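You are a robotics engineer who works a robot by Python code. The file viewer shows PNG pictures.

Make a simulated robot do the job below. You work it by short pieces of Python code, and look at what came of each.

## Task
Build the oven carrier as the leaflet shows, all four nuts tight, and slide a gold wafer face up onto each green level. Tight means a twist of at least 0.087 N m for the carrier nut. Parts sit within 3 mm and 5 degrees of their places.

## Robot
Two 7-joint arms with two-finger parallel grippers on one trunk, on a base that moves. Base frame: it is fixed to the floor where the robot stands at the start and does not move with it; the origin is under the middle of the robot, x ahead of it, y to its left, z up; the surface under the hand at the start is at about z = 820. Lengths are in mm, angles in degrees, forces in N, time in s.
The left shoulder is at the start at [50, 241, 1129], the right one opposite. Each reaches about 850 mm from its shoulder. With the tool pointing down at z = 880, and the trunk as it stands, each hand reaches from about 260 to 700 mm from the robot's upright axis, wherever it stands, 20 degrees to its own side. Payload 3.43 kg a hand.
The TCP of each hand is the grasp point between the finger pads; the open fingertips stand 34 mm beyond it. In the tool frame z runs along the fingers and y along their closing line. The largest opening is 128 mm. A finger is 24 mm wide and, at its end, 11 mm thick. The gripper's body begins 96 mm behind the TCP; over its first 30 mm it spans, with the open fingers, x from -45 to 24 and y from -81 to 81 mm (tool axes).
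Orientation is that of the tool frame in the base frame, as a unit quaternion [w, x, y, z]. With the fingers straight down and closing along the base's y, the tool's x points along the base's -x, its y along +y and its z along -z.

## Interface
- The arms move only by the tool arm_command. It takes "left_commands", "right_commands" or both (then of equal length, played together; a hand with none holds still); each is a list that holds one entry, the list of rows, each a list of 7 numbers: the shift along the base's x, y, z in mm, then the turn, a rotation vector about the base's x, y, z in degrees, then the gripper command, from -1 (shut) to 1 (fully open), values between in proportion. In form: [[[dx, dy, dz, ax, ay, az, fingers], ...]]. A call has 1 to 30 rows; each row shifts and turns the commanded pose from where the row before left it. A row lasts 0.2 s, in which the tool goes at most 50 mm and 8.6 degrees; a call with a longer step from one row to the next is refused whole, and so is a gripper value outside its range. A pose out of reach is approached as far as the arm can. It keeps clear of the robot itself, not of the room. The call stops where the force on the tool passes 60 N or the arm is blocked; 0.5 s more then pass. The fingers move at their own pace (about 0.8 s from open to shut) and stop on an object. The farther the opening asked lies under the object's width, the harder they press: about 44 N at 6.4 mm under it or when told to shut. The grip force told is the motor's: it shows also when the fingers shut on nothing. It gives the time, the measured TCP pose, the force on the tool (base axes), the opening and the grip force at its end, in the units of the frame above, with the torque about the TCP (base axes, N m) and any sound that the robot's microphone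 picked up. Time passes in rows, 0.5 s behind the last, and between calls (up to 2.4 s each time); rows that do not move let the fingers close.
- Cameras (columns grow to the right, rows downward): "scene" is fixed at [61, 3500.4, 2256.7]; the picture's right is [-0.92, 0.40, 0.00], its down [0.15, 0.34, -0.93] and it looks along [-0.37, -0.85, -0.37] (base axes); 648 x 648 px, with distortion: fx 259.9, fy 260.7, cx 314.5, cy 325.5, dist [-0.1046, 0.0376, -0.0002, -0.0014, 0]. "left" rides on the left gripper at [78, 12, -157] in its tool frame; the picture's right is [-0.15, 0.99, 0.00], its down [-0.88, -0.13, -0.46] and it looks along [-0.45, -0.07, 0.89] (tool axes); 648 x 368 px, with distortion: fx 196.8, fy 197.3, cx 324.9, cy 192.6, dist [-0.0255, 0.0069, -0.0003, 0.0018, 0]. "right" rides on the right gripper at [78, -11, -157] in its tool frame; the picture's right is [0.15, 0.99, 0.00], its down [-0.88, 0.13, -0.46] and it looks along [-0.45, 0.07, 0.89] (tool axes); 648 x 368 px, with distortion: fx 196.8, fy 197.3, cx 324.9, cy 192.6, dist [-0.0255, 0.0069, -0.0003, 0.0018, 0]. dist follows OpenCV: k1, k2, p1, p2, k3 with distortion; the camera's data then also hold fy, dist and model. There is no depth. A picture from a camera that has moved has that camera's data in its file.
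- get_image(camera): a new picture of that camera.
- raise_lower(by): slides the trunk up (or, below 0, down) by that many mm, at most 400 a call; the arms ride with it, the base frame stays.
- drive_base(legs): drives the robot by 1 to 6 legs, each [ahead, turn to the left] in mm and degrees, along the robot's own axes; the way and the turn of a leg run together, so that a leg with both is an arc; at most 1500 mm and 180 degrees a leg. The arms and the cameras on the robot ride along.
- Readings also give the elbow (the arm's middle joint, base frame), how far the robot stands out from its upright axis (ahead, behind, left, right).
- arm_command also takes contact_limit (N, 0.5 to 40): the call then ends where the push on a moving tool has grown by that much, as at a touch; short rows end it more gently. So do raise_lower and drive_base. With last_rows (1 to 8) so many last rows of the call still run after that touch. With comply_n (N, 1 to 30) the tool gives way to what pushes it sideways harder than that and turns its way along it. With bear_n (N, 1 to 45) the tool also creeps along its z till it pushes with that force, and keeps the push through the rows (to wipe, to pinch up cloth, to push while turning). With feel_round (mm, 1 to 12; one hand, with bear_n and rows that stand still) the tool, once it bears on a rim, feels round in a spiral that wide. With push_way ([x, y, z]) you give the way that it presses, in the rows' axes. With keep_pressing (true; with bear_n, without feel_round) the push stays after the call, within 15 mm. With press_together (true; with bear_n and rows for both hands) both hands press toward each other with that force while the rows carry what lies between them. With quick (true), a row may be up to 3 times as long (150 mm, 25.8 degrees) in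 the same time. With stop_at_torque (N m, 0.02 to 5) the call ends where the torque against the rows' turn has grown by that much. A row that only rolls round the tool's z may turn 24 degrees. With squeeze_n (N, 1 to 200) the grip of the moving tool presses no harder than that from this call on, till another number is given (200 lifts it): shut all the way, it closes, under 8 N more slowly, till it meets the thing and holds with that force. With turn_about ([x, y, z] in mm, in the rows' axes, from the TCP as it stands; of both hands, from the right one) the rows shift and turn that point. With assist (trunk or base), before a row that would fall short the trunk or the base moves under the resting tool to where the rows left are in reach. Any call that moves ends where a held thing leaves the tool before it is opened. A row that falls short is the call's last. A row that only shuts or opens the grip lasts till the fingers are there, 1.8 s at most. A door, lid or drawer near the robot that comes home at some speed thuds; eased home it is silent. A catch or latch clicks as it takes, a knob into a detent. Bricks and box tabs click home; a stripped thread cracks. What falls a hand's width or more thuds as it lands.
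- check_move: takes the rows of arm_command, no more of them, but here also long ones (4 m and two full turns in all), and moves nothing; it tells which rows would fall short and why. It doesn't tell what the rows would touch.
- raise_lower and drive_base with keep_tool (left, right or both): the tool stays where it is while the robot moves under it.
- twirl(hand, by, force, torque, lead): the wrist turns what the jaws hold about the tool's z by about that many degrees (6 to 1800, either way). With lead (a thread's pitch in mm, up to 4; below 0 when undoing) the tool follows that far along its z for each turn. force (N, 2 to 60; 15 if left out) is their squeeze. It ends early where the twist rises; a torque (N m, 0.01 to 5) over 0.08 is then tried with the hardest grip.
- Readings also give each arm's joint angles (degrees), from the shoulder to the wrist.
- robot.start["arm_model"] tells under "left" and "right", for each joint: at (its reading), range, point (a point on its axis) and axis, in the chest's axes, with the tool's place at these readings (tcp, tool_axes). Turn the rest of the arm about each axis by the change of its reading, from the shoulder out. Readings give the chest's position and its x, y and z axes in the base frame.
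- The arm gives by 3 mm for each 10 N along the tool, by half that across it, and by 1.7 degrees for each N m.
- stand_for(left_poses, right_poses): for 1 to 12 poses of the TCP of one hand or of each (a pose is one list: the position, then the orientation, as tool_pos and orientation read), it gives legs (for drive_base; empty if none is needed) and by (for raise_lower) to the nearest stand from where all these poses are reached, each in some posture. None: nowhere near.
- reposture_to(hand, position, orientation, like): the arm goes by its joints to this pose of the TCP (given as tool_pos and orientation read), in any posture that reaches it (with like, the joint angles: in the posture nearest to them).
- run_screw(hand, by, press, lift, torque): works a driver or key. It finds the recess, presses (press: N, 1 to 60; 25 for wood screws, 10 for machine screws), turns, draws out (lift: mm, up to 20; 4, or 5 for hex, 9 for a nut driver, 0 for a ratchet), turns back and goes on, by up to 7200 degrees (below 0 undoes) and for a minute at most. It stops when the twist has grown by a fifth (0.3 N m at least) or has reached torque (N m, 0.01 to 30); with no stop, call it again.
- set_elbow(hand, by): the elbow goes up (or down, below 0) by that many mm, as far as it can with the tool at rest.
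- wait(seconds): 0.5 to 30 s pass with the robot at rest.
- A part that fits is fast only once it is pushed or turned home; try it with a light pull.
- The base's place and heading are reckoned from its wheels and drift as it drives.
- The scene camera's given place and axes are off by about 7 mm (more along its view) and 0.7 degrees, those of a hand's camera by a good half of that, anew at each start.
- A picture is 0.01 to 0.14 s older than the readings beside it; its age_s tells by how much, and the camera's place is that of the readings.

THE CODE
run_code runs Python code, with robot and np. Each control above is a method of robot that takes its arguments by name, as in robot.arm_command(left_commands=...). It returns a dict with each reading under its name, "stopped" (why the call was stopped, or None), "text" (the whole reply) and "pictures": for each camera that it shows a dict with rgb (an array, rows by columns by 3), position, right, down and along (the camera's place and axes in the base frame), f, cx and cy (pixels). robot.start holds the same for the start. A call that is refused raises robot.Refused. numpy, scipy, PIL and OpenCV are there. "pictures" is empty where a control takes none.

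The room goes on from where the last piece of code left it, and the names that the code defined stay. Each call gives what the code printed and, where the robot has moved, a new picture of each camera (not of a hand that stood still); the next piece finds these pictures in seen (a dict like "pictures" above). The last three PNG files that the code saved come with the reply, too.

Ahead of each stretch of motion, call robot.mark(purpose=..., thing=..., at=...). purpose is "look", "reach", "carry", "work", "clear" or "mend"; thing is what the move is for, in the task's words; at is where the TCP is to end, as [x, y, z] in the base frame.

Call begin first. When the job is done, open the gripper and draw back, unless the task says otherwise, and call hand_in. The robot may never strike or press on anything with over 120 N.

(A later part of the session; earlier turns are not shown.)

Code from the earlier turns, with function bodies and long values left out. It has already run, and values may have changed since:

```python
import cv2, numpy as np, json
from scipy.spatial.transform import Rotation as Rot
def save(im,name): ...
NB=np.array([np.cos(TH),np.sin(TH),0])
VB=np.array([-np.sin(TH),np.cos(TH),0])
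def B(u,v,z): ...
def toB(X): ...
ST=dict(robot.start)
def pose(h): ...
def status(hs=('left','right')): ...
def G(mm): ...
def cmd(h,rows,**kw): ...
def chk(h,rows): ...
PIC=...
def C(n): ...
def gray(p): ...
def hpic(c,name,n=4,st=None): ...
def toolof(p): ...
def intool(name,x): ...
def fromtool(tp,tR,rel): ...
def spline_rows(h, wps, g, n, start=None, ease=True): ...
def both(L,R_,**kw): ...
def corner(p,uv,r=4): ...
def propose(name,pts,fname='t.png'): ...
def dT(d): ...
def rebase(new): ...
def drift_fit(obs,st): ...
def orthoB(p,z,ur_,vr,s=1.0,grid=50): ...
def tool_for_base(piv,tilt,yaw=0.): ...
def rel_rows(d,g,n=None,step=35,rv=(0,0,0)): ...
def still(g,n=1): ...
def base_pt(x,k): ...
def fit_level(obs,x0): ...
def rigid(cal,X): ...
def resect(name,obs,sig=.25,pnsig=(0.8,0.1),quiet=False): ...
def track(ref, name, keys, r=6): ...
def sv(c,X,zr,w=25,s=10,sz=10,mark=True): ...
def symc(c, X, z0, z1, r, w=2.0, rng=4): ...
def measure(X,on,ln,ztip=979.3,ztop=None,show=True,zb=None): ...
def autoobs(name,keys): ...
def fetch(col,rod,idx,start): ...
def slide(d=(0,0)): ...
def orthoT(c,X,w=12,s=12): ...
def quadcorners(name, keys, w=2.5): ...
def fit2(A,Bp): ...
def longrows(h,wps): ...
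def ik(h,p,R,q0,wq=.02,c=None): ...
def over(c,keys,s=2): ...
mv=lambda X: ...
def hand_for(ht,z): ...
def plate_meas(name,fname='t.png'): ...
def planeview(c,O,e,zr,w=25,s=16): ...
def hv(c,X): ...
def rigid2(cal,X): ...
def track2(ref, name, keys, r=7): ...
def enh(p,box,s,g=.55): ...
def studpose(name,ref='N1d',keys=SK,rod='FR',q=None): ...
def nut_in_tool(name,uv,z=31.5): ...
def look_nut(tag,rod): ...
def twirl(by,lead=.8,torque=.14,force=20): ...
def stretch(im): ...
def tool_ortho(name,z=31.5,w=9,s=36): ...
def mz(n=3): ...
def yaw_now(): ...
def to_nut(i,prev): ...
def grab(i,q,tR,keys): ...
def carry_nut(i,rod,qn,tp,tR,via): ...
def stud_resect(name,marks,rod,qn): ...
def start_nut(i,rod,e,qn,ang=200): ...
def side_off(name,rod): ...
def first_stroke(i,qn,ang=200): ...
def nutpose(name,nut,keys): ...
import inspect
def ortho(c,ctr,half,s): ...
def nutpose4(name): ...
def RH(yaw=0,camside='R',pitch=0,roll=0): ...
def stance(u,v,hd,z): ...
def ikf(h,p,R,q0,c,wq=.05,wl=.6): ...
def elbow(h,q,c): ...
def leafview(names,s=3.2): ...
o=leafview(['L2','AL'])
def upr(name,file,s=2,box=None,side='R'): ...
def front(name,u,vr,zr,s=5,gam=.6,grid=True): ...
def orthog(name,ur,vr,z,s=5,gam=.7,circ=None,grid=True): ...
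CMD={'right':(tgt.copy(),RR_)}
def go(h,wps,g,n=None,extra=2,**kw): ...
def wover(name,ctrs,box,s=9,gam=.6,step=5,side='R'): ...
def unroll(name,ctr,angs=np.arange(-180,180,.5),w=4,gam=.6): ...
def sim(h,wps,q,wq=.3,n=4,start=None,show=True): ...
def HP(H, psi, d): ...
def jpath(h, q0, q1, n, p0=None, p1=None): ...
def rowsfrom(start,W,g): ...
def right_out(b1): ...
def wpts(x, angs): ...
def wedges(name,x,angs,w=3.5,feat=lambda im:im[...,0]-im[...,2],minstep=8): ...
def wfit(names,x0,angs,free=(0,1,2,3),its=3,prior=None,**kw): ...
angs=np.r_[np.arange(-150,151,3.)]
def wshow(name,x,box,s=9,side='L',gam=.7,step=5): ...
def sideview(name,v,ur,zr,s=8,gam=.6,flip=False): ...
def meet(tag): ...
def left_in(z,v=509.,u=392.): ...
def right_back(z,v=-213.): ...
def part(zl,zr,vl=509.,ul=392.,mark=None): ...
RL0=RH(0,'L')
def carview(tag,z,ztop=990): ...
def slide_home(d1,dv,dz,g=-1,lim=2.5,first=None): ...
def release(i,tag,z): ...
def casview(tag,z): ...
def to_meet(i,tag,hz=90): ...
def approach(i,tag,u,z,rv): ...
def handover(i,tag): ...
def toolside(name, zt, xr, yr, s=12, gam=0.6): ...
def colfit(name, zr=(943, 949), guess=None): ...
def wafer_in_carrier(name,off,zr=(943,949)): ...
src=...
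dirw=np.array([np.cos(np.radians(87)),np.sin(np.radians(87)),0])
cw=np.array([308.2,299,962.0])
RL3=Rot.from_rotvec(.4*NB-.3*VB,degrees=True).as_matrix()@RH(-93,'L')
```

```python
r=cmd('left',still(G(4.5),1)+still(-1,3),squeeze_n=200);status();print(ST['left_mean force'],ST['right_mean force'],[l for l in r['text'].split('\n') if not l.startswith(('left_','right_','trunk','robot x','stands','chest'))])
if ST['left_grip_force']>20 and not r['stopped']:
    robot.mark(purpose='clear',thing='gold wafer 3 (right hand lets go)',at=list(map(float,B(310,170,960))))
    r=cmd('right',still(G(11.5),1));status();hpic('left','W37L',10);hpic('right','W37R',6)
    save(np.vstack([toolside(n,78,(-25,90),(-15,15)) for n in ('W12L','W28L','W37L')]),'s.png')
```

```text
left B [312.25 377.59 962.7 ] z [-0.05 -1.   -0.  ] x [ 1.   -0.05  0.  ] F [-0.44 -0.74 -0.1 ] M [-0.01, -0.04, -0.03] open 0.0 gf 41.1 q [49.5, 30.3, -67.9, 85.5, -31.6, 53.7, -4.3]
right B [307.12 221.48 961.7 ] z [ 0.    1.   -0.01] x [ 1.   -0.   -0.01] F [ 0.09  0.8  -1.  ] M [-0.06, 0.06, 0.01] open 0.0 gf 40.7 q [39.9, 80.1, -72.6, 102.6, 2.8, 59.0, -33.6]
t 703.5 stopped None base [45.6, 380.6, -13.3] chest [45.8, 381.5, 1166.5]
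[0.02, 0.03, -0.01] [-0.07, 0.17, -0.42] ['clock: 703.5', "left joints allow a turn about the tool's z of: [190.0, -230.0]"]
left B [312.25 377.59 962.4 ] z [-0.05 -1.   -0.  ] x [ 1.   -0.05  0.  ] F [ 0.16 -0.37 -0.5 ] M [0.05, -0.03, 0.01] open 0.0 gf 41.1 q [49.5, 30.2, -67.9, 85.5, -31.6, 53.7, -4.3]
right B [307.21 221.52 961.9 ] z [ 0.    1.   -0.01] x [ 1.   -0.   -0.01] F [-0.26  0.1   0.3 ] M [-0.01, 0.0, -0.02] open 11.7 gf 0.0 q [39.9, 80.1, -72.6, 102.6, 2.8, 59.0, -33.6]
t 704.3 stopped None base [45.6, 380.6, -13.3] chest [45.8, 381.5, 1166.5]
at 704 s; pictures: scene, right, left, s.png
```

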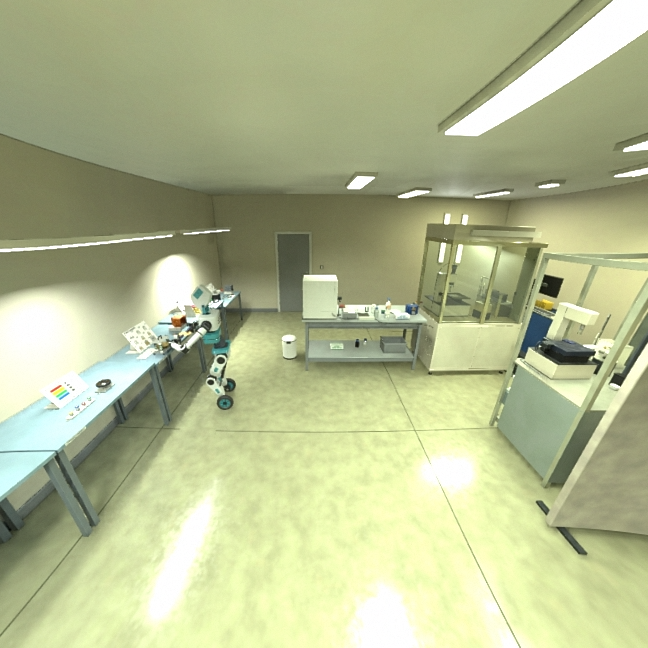

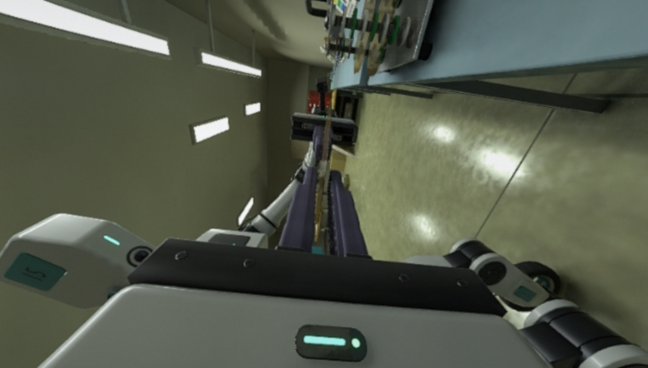

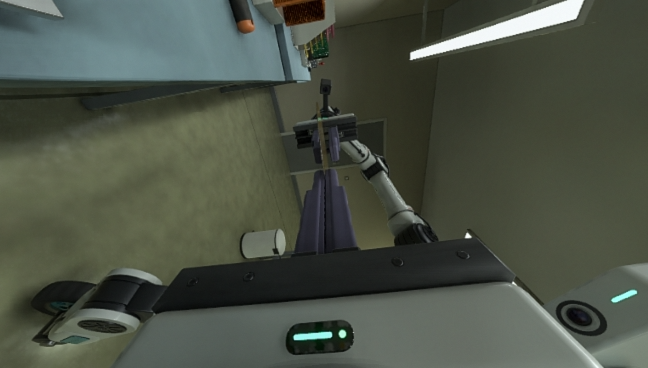

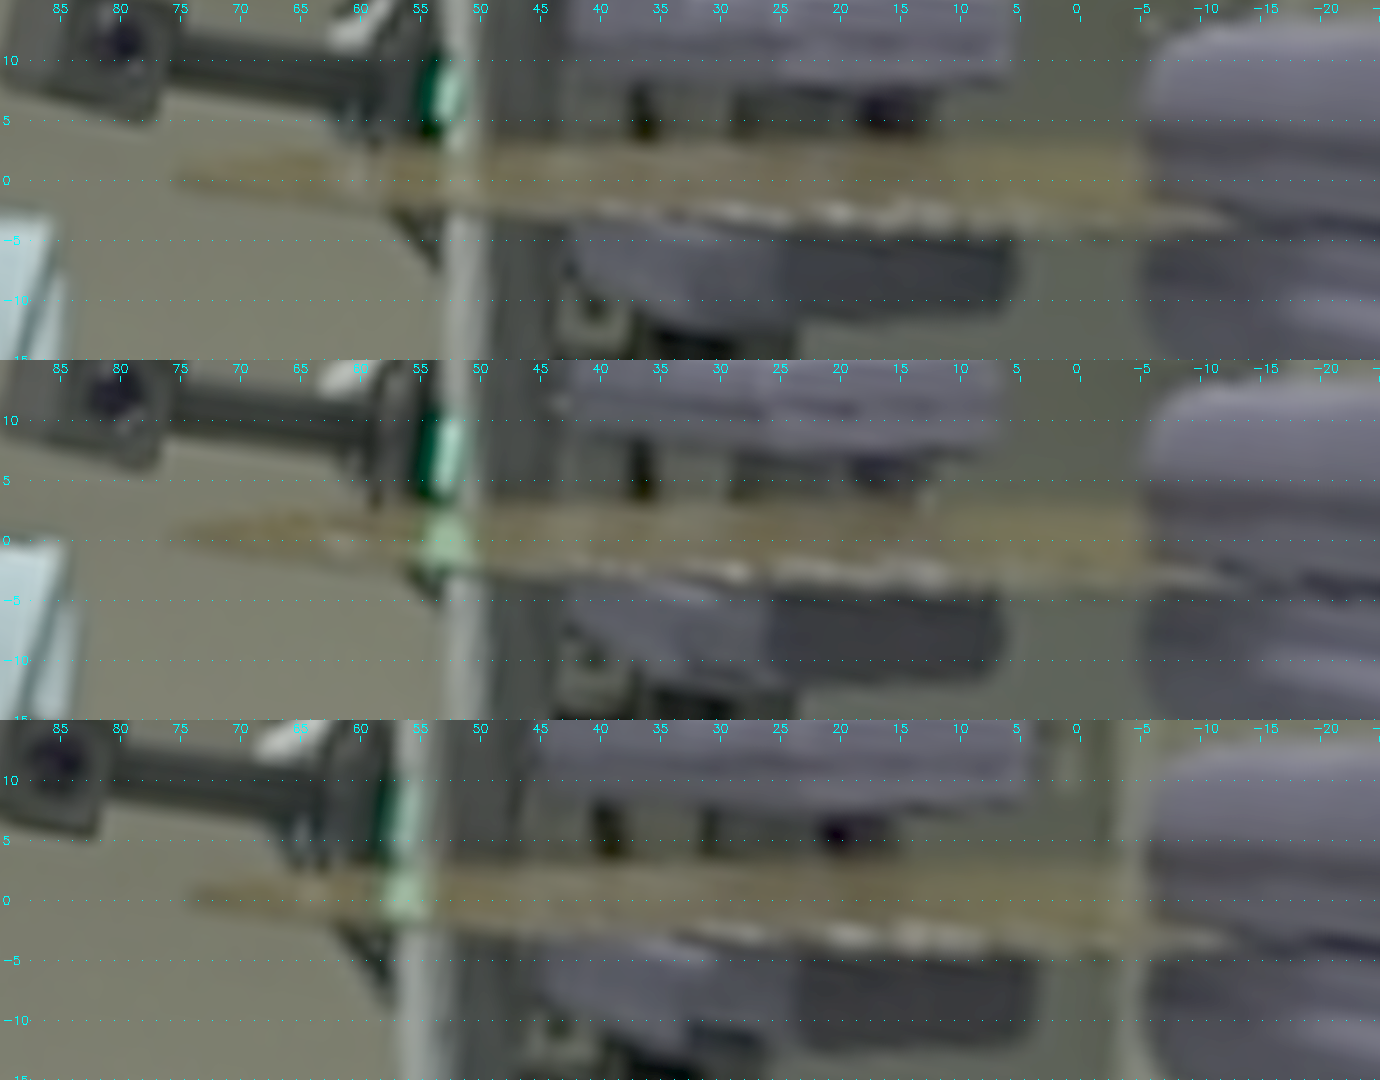

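```python
WL=left_in(944.5,509.6,418);pr=toB(CMD['right'][0])
WR=[(B(pr[0],pr[1]-50,pr[2]),CMD['right'][1]),(B(290,60,985),RH(70,'R'))]
rL=spline_rows('left',WL,-1,24,start=CMD['left'])+still(-1,3);rR=spline_rows('right',WR,G(11.5),9,start=CMD['right'])
t=both(rL,rR,check=True);print(len(rL),len(rR),t)
if 'every row' in t:
    robot.mark(purpose='carry',thing='gold wafer 3 onto the top green level',at=list(map(float,B(420,509,940.5))))
    r=both(rL,rR);status();CMD['left']=WL[-1];CMD['right']=WR[-1]
    carview('W38L',940);w=wafer_in_carrier('W38L',(-.9,0,79),(958.5,964))
```

```text
27 9 every row is in reach
left B [339.3  509.99 944.8 ] z [1. 0. 0.] x [-0.  1.  0.] F [ 0.54 -0.74  0.3 ] M [-0.01, 0.02, -0.01] open 0.0 gf 41.5 q [-8.6, 12.1, -39.1, 124.3, -57.1, -36.8, -34.8]
right B [287.66  61.18 984.6 ] z [ 0.34  0.94 -0.01] x [ 0.94 -0.34  0.  ] F [-0.35  0.06 -0.7 ] M [0.0, 0.0, -0.02] open 11.7 gf 0.0 q [30.9, 104.1, -80.6, 102.2, 25.9, 72.3, -53.3]
t 709.8 stopped None base [45.6, 380.6, -13.3] chest [45.8, 381.5, 1166.1]
[340.39 509.17 945.77] [179.63 592.26 956.25]
W38L wafer centre in carrier frame [423.47 508.02 945.93] res [ 0.3  1.1  0.6 -2.3 -1. ]
at 710 s; pictures: scene, right, left, r.png
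```

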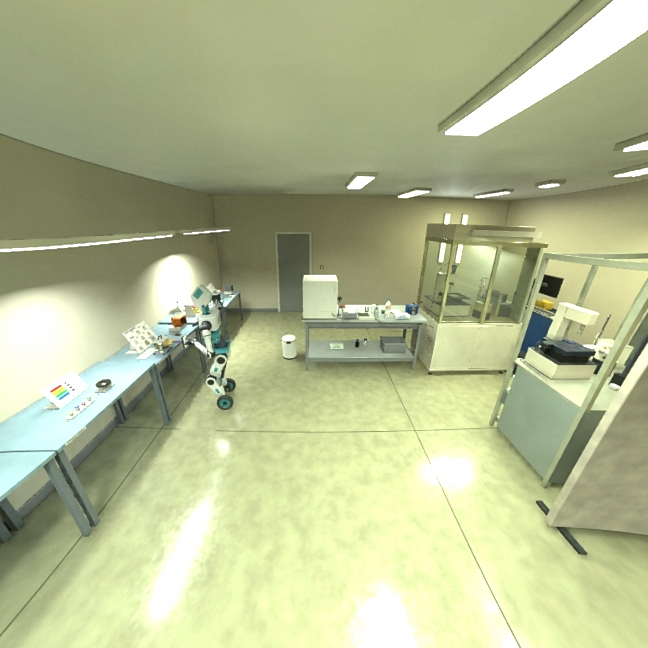

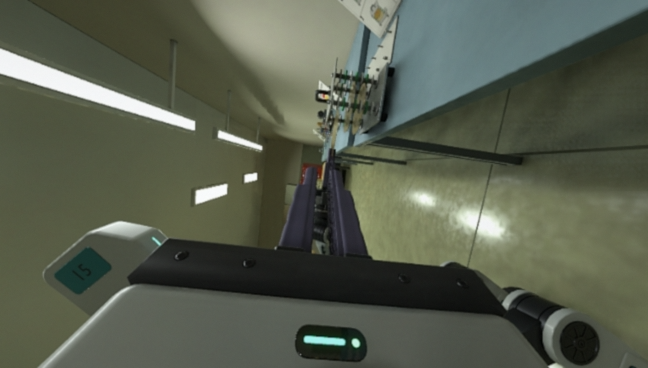

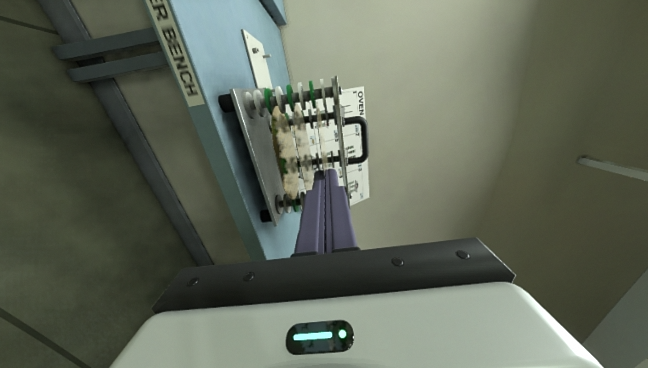

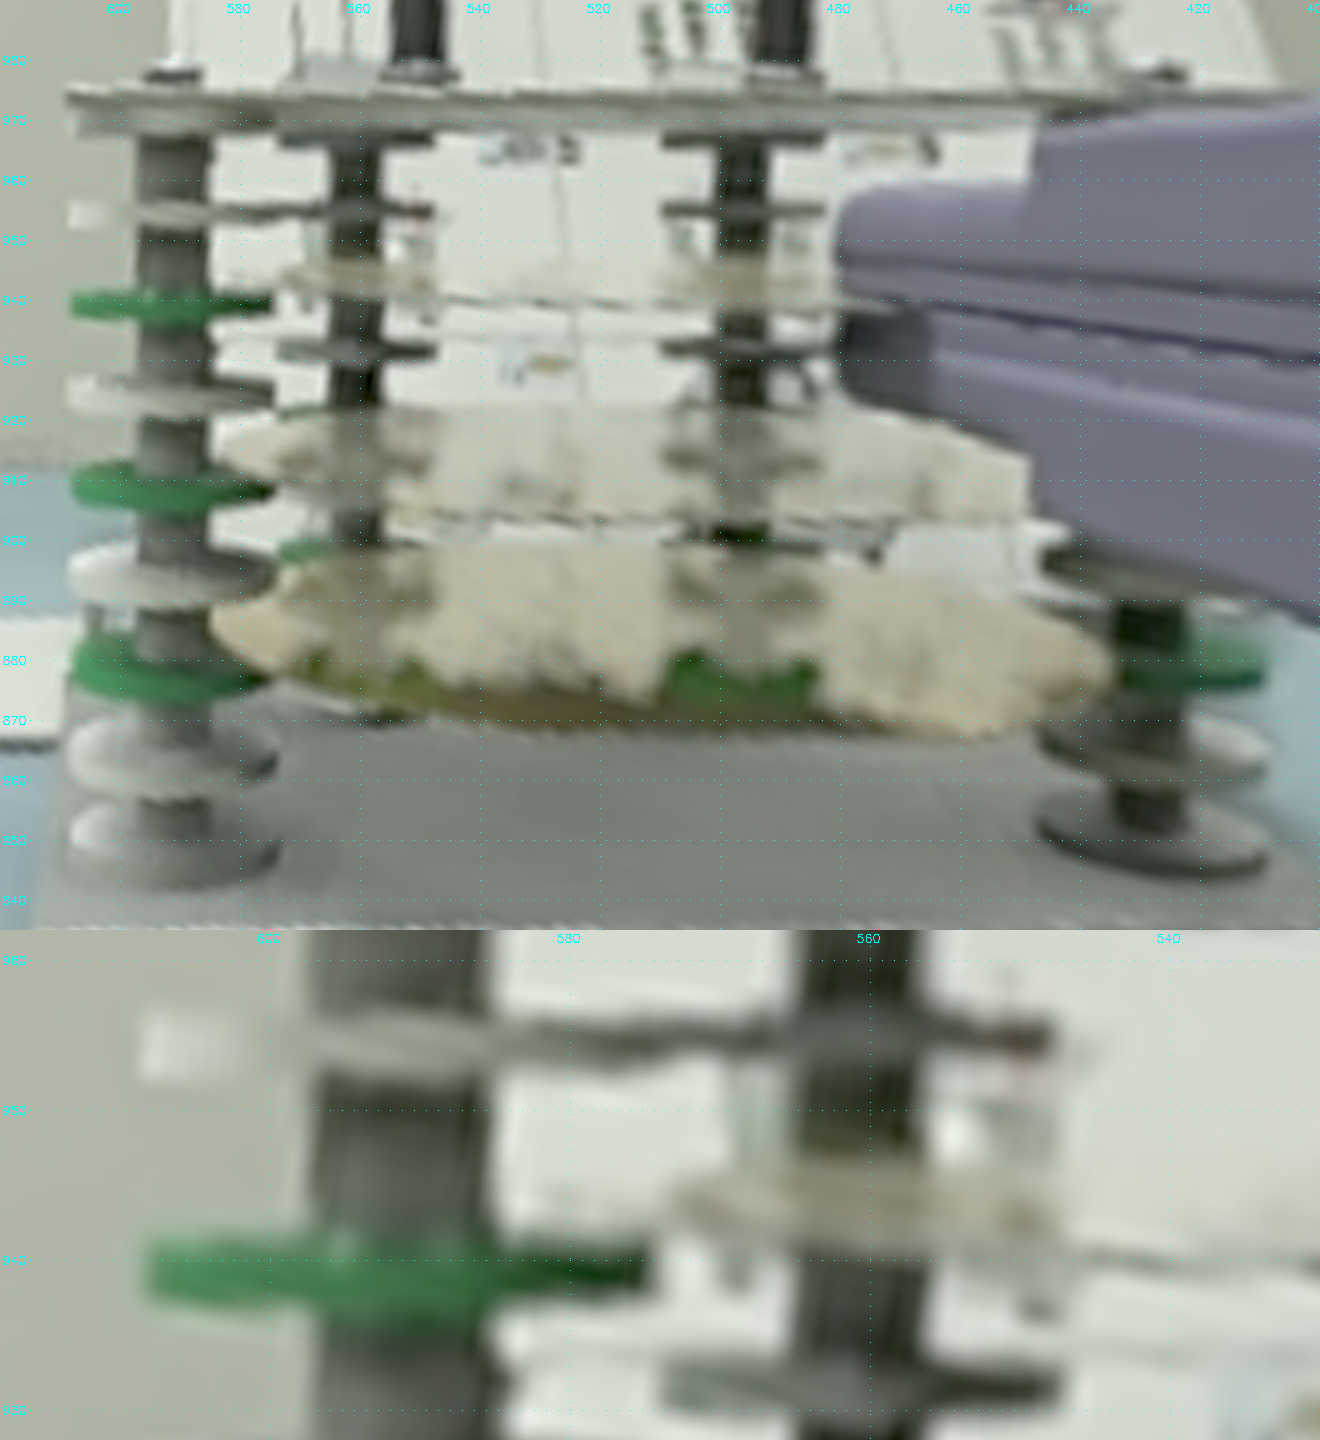

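```python
r=slide_home(74.5,-.4,-2.9,lim=3);carview('W39L',940);w=wafer_in_carrier('W39L',(-.9,0,79),(958.5,964));w=wafer_in_carrier('W39L',(-.9,0,79),(898,902))
```

```text
left B [421.83 508.94 942.9 ] z [1. 0. 0.] x [-0.  1.  0.] F [ 0.35 -0.06 -0.2 ] M [0.03, -0.01, 0.03] open 0.0 gf 41.3 q [5.2, 7.3, -37.1, 110.3, -50.0, -35.2, -35.9]
t 716.0 stopped None base [45.6, 380.6, -13.3] chest [45.8, 381.5, 1166.1]
went [82.52 -1.05 -1.9 ] of 74.5 +9.8; fast rows 15
[421.92 506.59 943.02] [261.12 589.56 953.76]
W39L wafer centre in carrier frame [496.84 506.6  943.08] res [-1.5 -2.7  0.1  5.2  3.5]
W39L wafer centre in carrier frame [488.33 509.11 943.08] res [-17.8 -16.9  18.4  24.9  29.7]
at 716 s; pictures: scene, left, r.png
```

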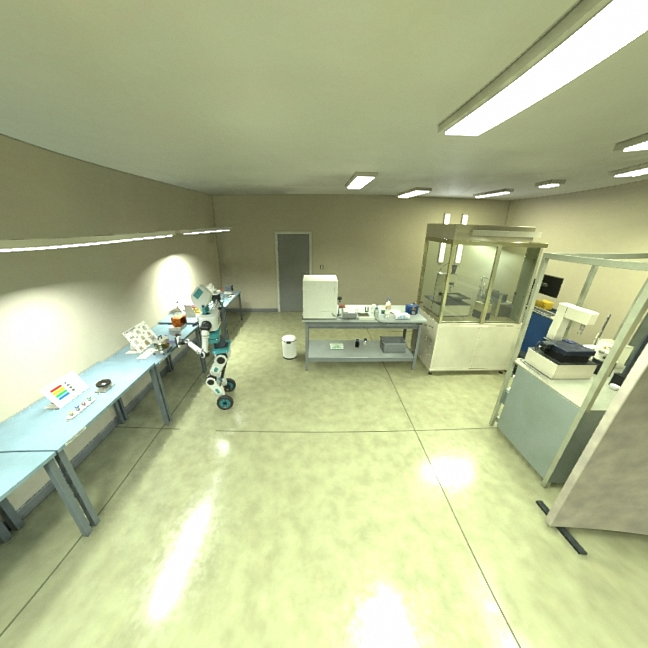

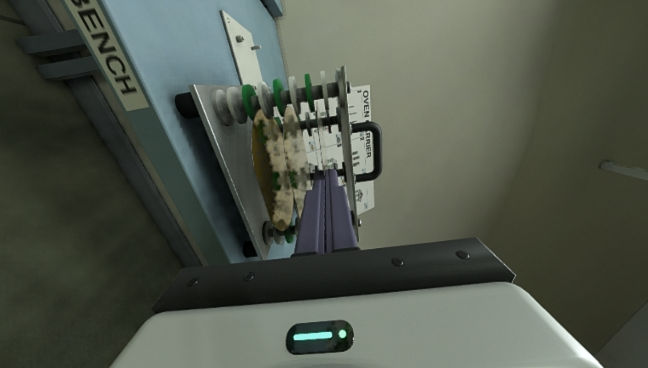

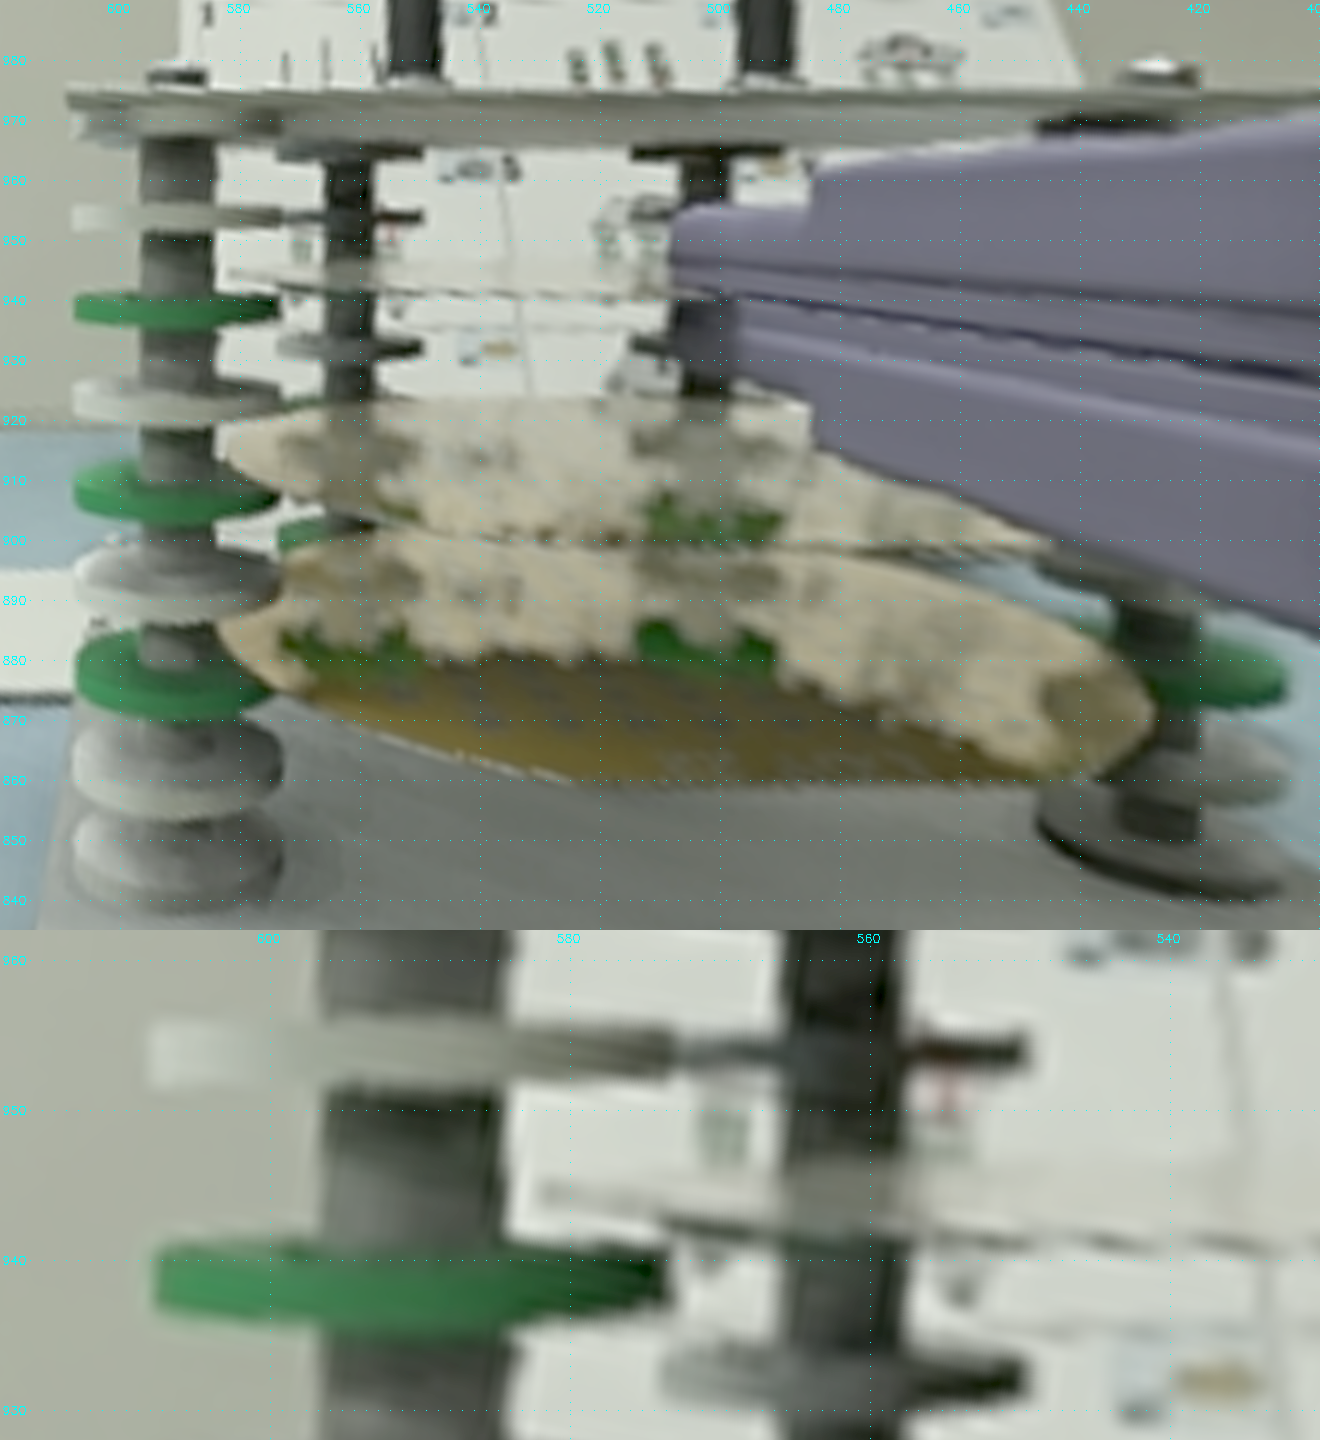

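```python
p0=pose('left')[0]
rows=[[*map(float,B(0,.55,-1.1)),0,0,0,-1]]*2+[[*map(float,B(.6,0,0)),0,0,0,-1]]*10
r=cmd('left',rows,contact_limit=3);status(['left']);print(toB(pose('left')[0]-p0));CMD['left']=(pose('left')[0],RL0)
carview('W40L',940)
```

```text
STOPPED stopped in row 6 (left hand): the force on the tool changed by as much as was asked; the commanded pose now lies on the row's line, as far along as the tool got
left B [421.66 509.31 939.2 ] z [ 1.   -0.01  0.  ] x [0.01 1.   0.  ] F [-0.84 -2.33  2.2 ] M [-0.04, -0.06, -0.12] open 0.0 gf 41.1 q [4.8, 7.9, -36.7, 110.1, -50.2, -34.1, -35.1]
t 717.8 stopped stopped in row 6 (left hand): the force on the tool changed by as much as was asked; the commanded pose now lies on the row's line, as far along as the tool got base [45.6, 380.6, -13.3] chest [45.5, 381.4, 1166.1]
[-0.16  0.37 -3.7 ]
[423.38 510.3  940.54] [263.22 594.63 950.33]
at 718 s; pictures: scene, r.png
```

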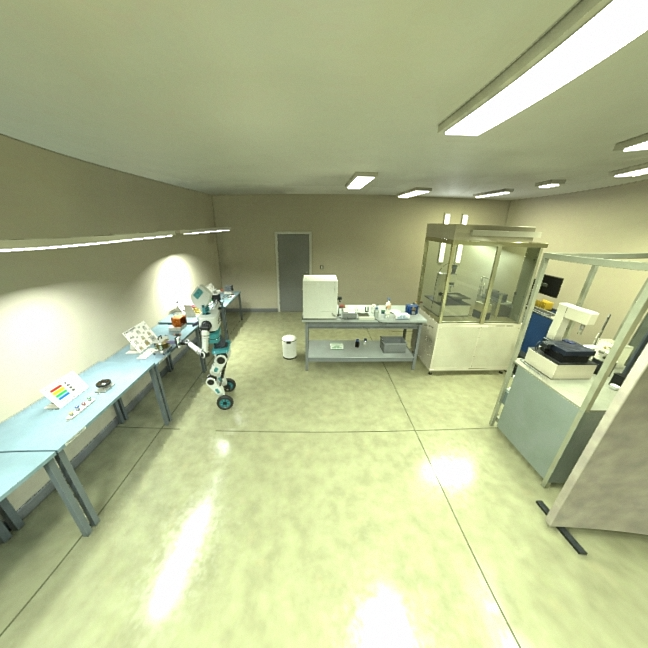

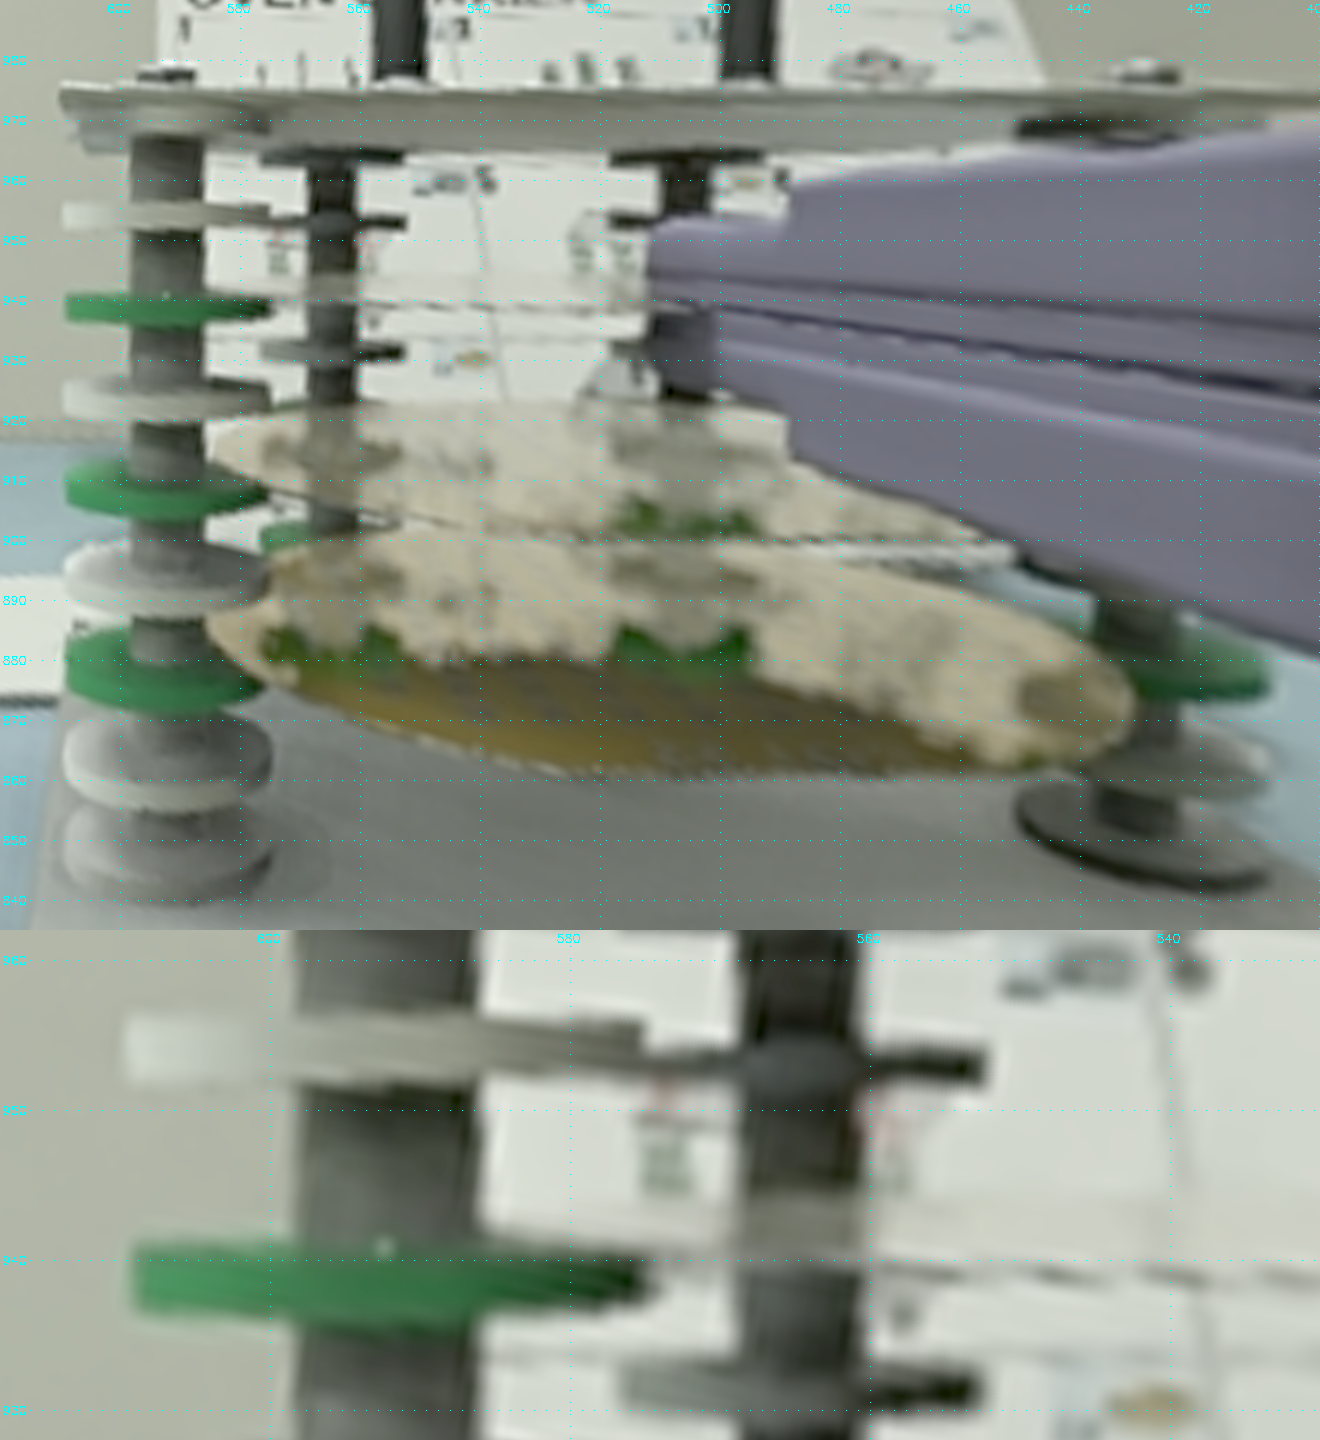

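```python
p=pose('left')[0]
end=B(285,500,1040)
robot.mark(purpose='clear',thing='gold wafer 3',at=list(map(float,end)))
r=cmd('left',still(G(12),1))
rows=[[*map(float,B(-d,0,0)),0,0,0,G(12)] for d in (5,10,15,20)]
p1=p+B(-50,0,0)
rows+=spline_rows('left',[(p1+B(-35,0,12),RL0),(end,RL0)],G(12),6,start=(p1,RL0),ease=False)
rows[-1]=list(np.array(rows[-1])*[.6,.6,.6,1,1,1,1]);rows.append(list(np.array(rows[-1])*[.4/.6,.4/.6,.4/.6,1,1,1,1]));rows=[list(map(float,a)) for a in rows]+still(G(12),2)
t=chk('left',rows);print(t)
r=cmd('left',rows if 'every row' in t else rows[:4]);status()
hpic('left','W41L',12);hpic('right','W41R',8);print(toB(toolof(PIC['W41L'])[0]),toB(C('W41L')['position']))
_=upr('W41L','l.png',7,(170,50,350,240),side='L')
```

```text
every row is in reach
left B [ 286.82  500.49 1038.7 ] z [1. 0. 0.] x [-0.  1.  0.] F [-0.68  0.8   0.5 ] M [0.05, 0.0, 0.0] open 11.8 gf 0.1 q [6.8, 21.4, -57.1, 143.3, -50.2, -67.2, -40.4]
right B [287.66  61.18 984.5 ] z [ 0.34  0.94 -0.01] x [ 0.94 -0.34  0.  ] F [ 0.4  -0.15  0.2 ] M [0.0, 0.02, 0.03] open 11.7 gf 0.0 q [30.9, 104.1, -80.6, 102.2, 25.9, 72.3, -53.3]
t 721.3 stopped None base [45.6, 380.6, -13.3] chest [45.8, 381.5, 1165.9]
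[ 287.4   500.37 1039.09] [ 126.75  583.67 1049.55]
at 721 s; pictures: scene, left, l.png
```

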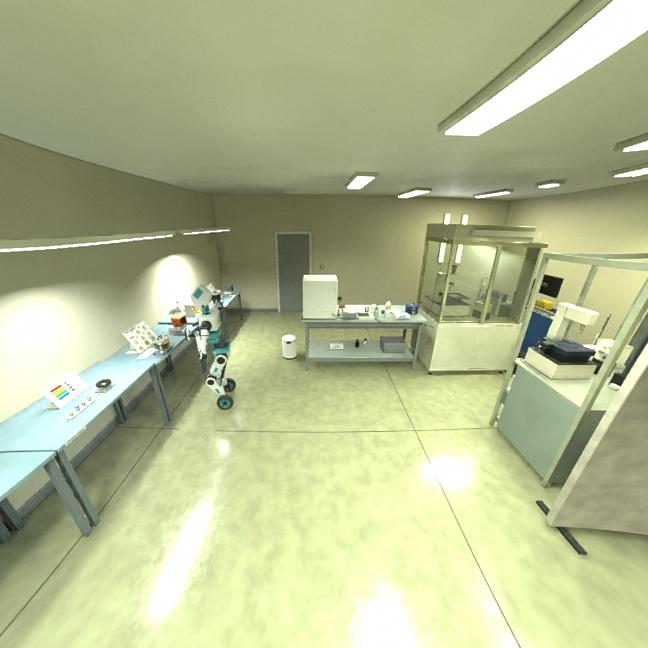

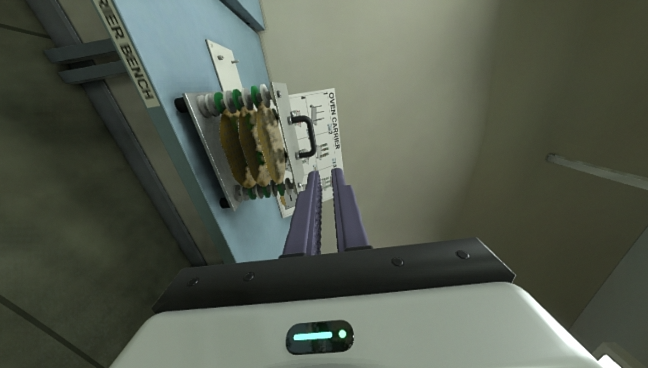

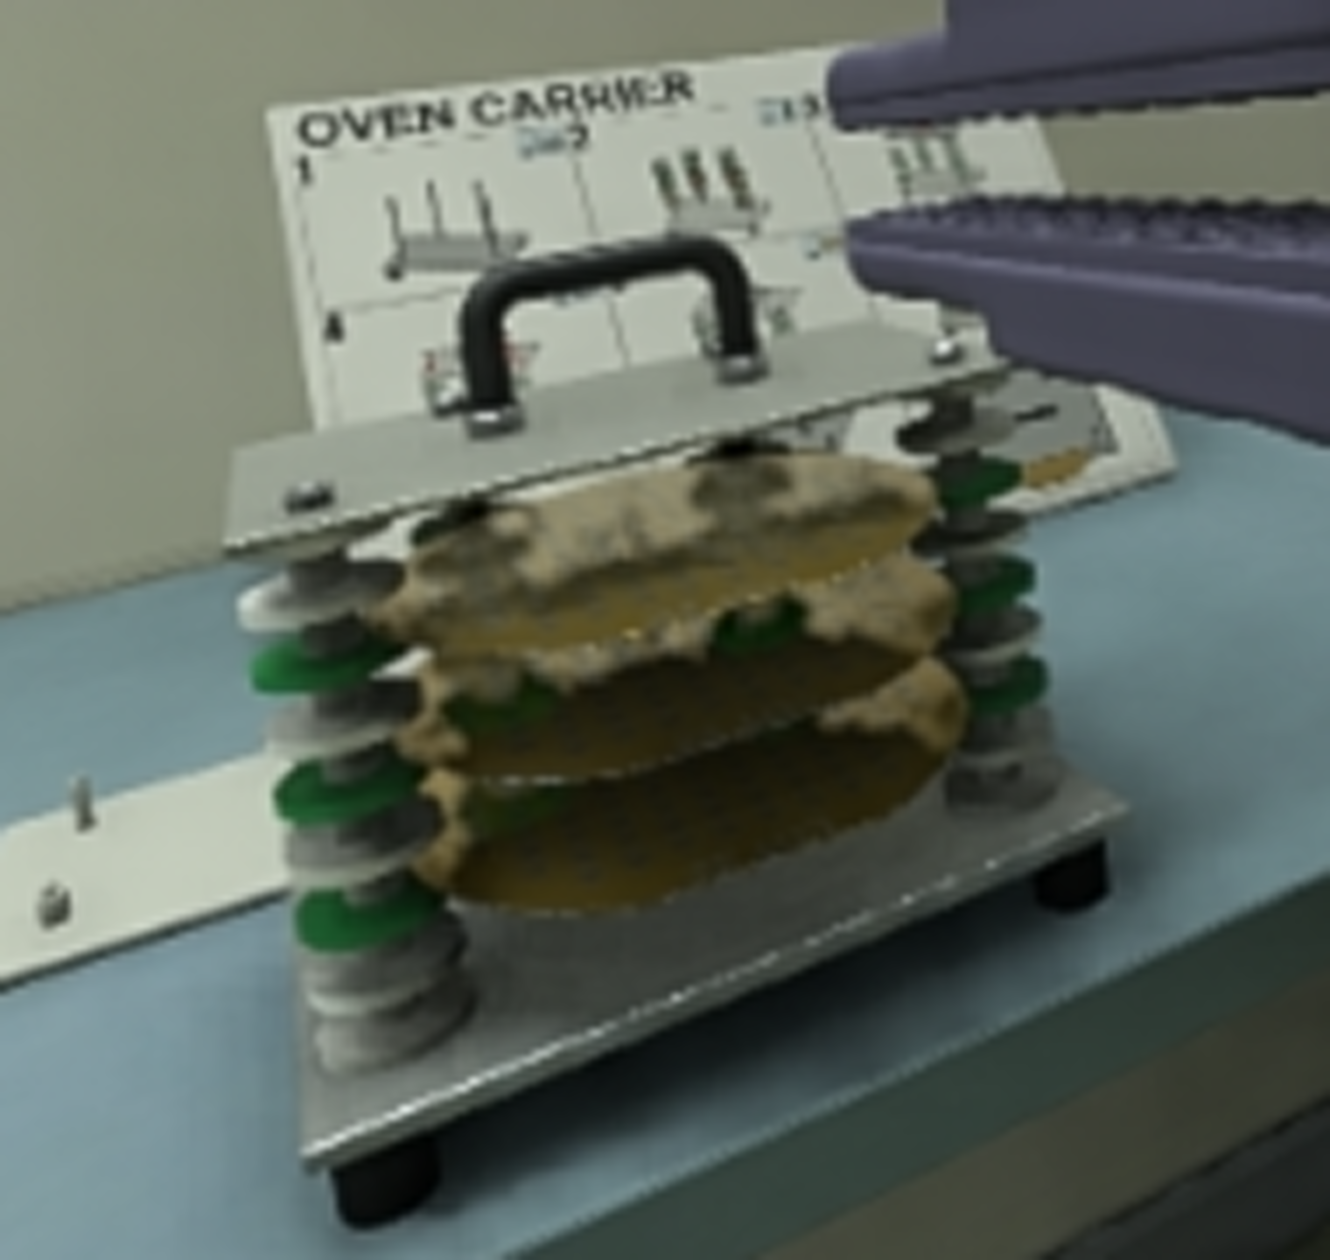

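```python
def lvl(name,z,ctr=(497.4,508.6),ur=(415,520),vr=(400,620),s=6):
    im=orthog(name,ur,vr,z,s)
    for p in toB(wpts(np.array([ctr[0],ctr[1],z,180.3,0,0]),np.arange(-180,180,4.))) if False else [toB(q) for q in wpts(np.array([ctr[0],ctr[1],z,180.3,0,0]),np.arange(-180,180,4.))]:
        cv2.circle(im,(int((vr[1]-p[1])*s),int((ur[1]-p[0])*s)),1,(255,0,255),-1)
    for (u,v) in [(479.2,590.6),(480.8,426.4)]:
        for a in np.arange(0,360,15): cv2.circle(im,(int((vr[1]-v-17*np.sin(np.radians(a)))*s),int((ur[1]-u-17*np.cos(np.radians(a)))*s)),1,(0,255,255),-1)
    return im
save(np.vstack([lvl('W41L',z) for z in (940.8,910.6,880.4)]),'r.png')
save(np.hstack([lvl('W34L',910.6,ur=(410,480),vr=(430,590),s=4.4),lvl('W35L',910.6,ur=(410,480),vr=(430,590),s=4.4)]),'s.png')
save(np.hstack([lvl('W23L',880.4,ur=(410,480),vr=(430,590),s=4.4),lvl('W35L',880.4,ur=(410,480),vr=(430,590),s=4.4)]),'t.png')
```

```text
at 721 s; pictures: r.png, s.png, t.png
```

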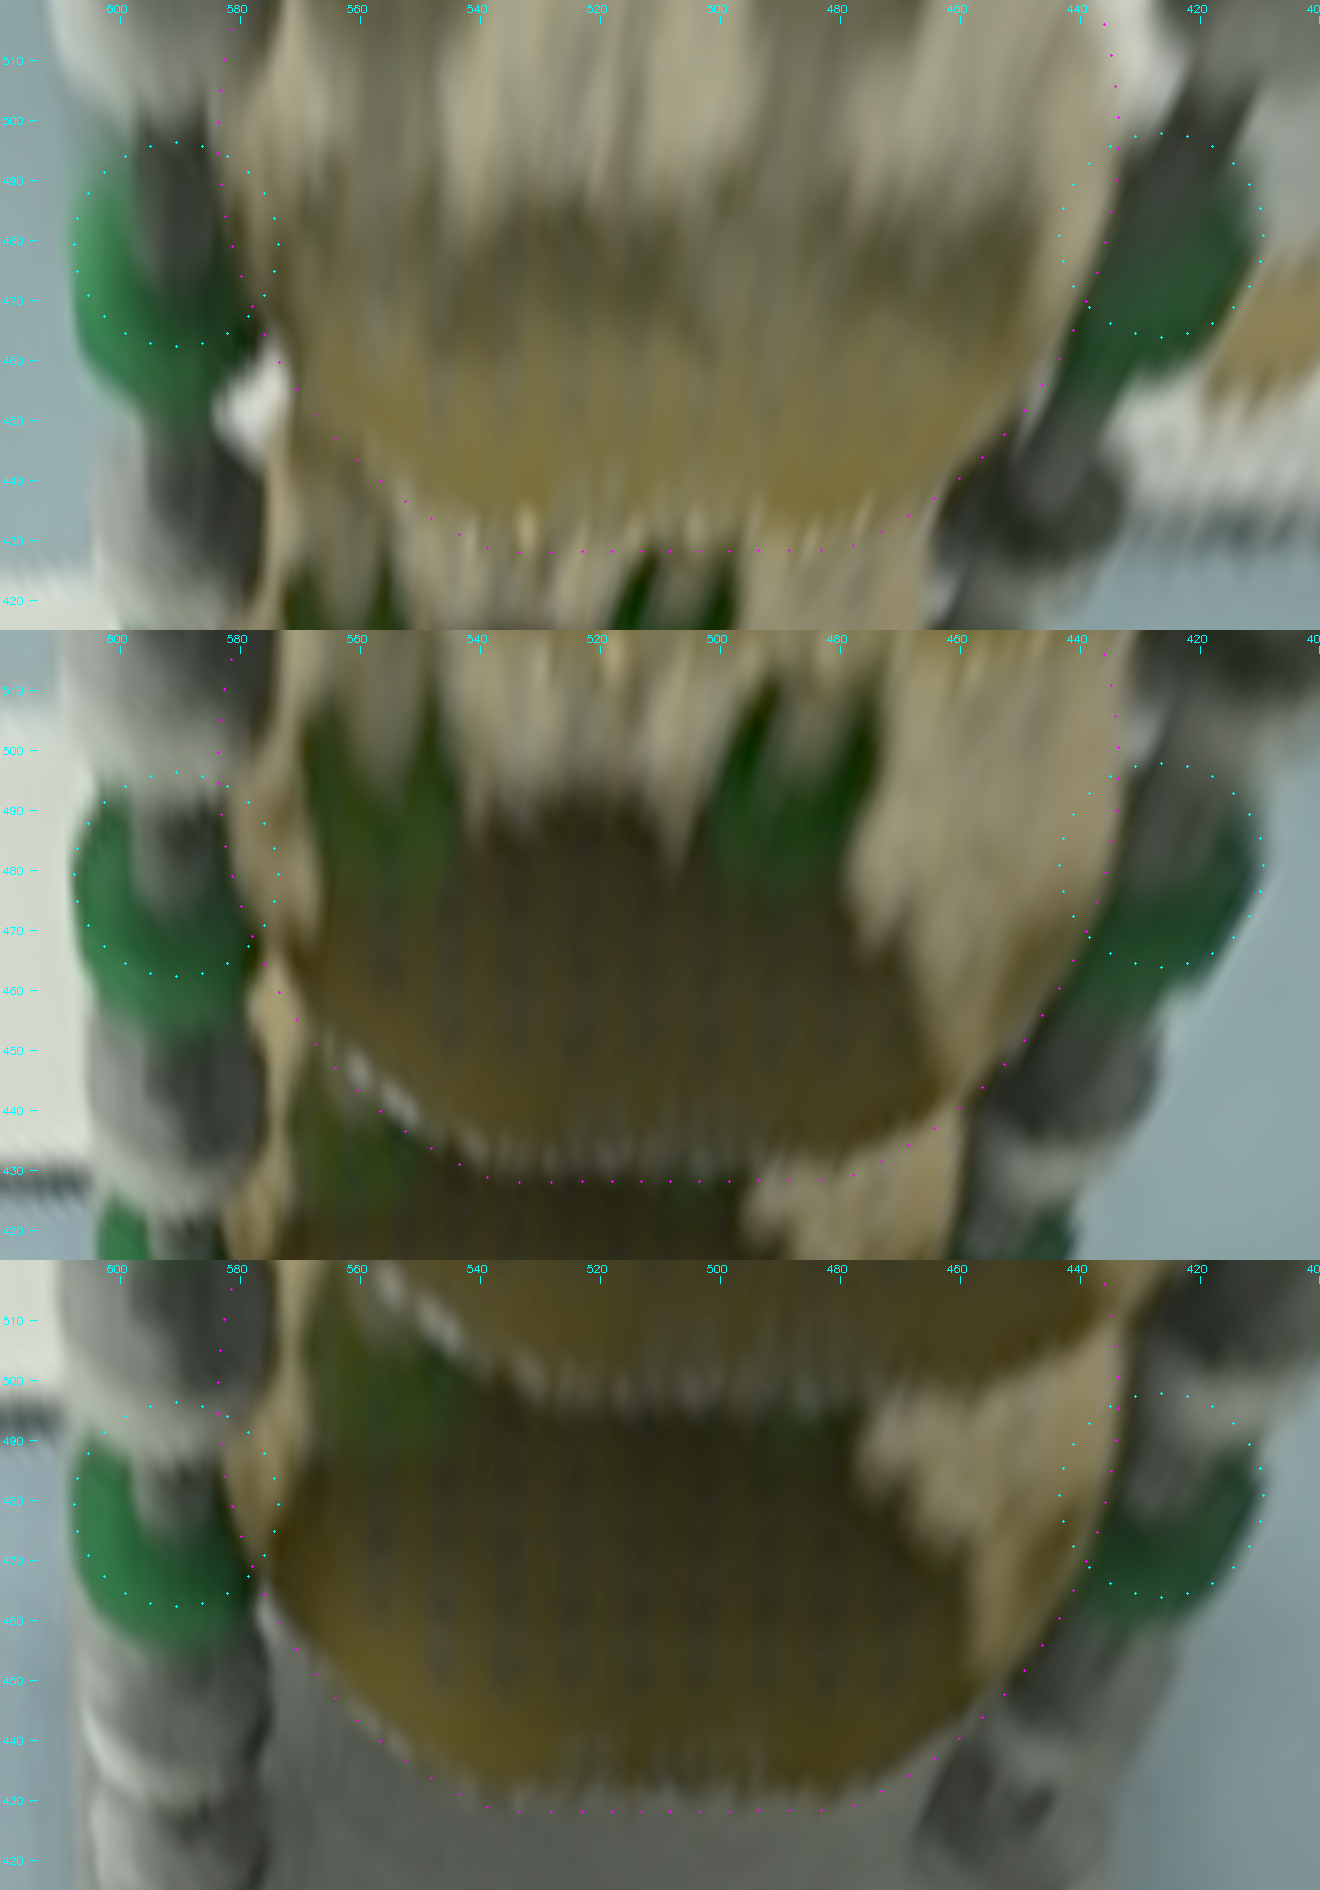

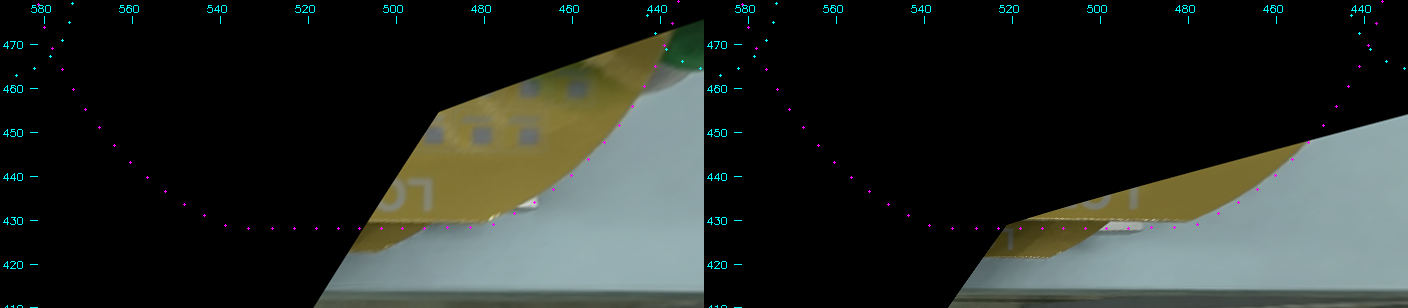

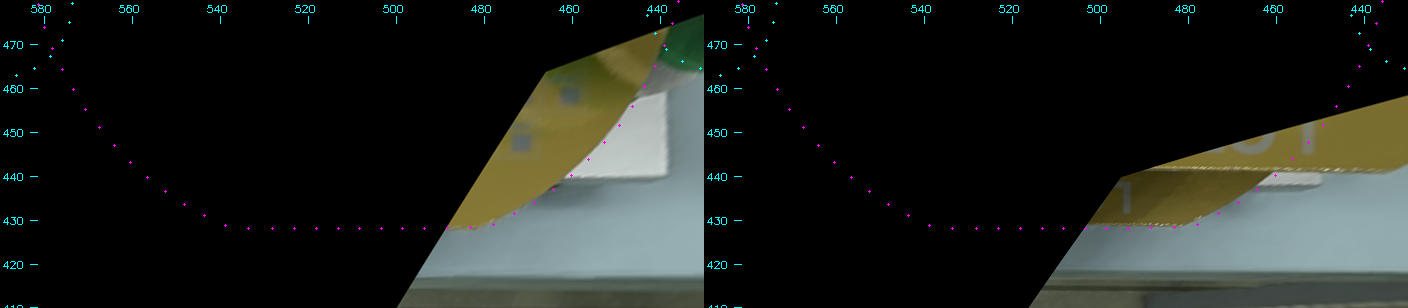

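```python
im=leafview(['L2'],s=3.2)[0]
o=leafview(['L1','L2','L3'],s=12.8);crop=np.mean([a[2840:3860,3880:5140] for a in o],0).astype(np.uint8)
for y in range(0,crop.shape[0],50): cv2.putText(crop,str(y),(2,y+4),0,.4,(255,0,0));crop[y,30::20]=(255,0,0)
save(crop,'r.png')
save(np.vstack([np.hstack([orthog(n,(420,470),(400,500),z,7) for z in (847.2,zz)]) for n,zz in (('W23L',880.4),('W24L',880.4),('W34L',910.6))]),'s.png')
```

```text
Traceback (most recent call last):
  File "code168", line 1, in <module>
    im=leafview(['L2'],s=3.2)[0]
       ~~~~~~~~^^^^^^^^^^^^^^
  File "code108", line 3, in leafview
    up_=B(b[0]-a[0],0,b[2]-a[2]);Lh=np.linalg.norm(up_);up_/=Lh
          ~~~~^~~~~
ValueError: operands could not be broadcast together with shapes (1380,3) (1035,3)
at 721 s; pictures: none, as the robot has not moved
```

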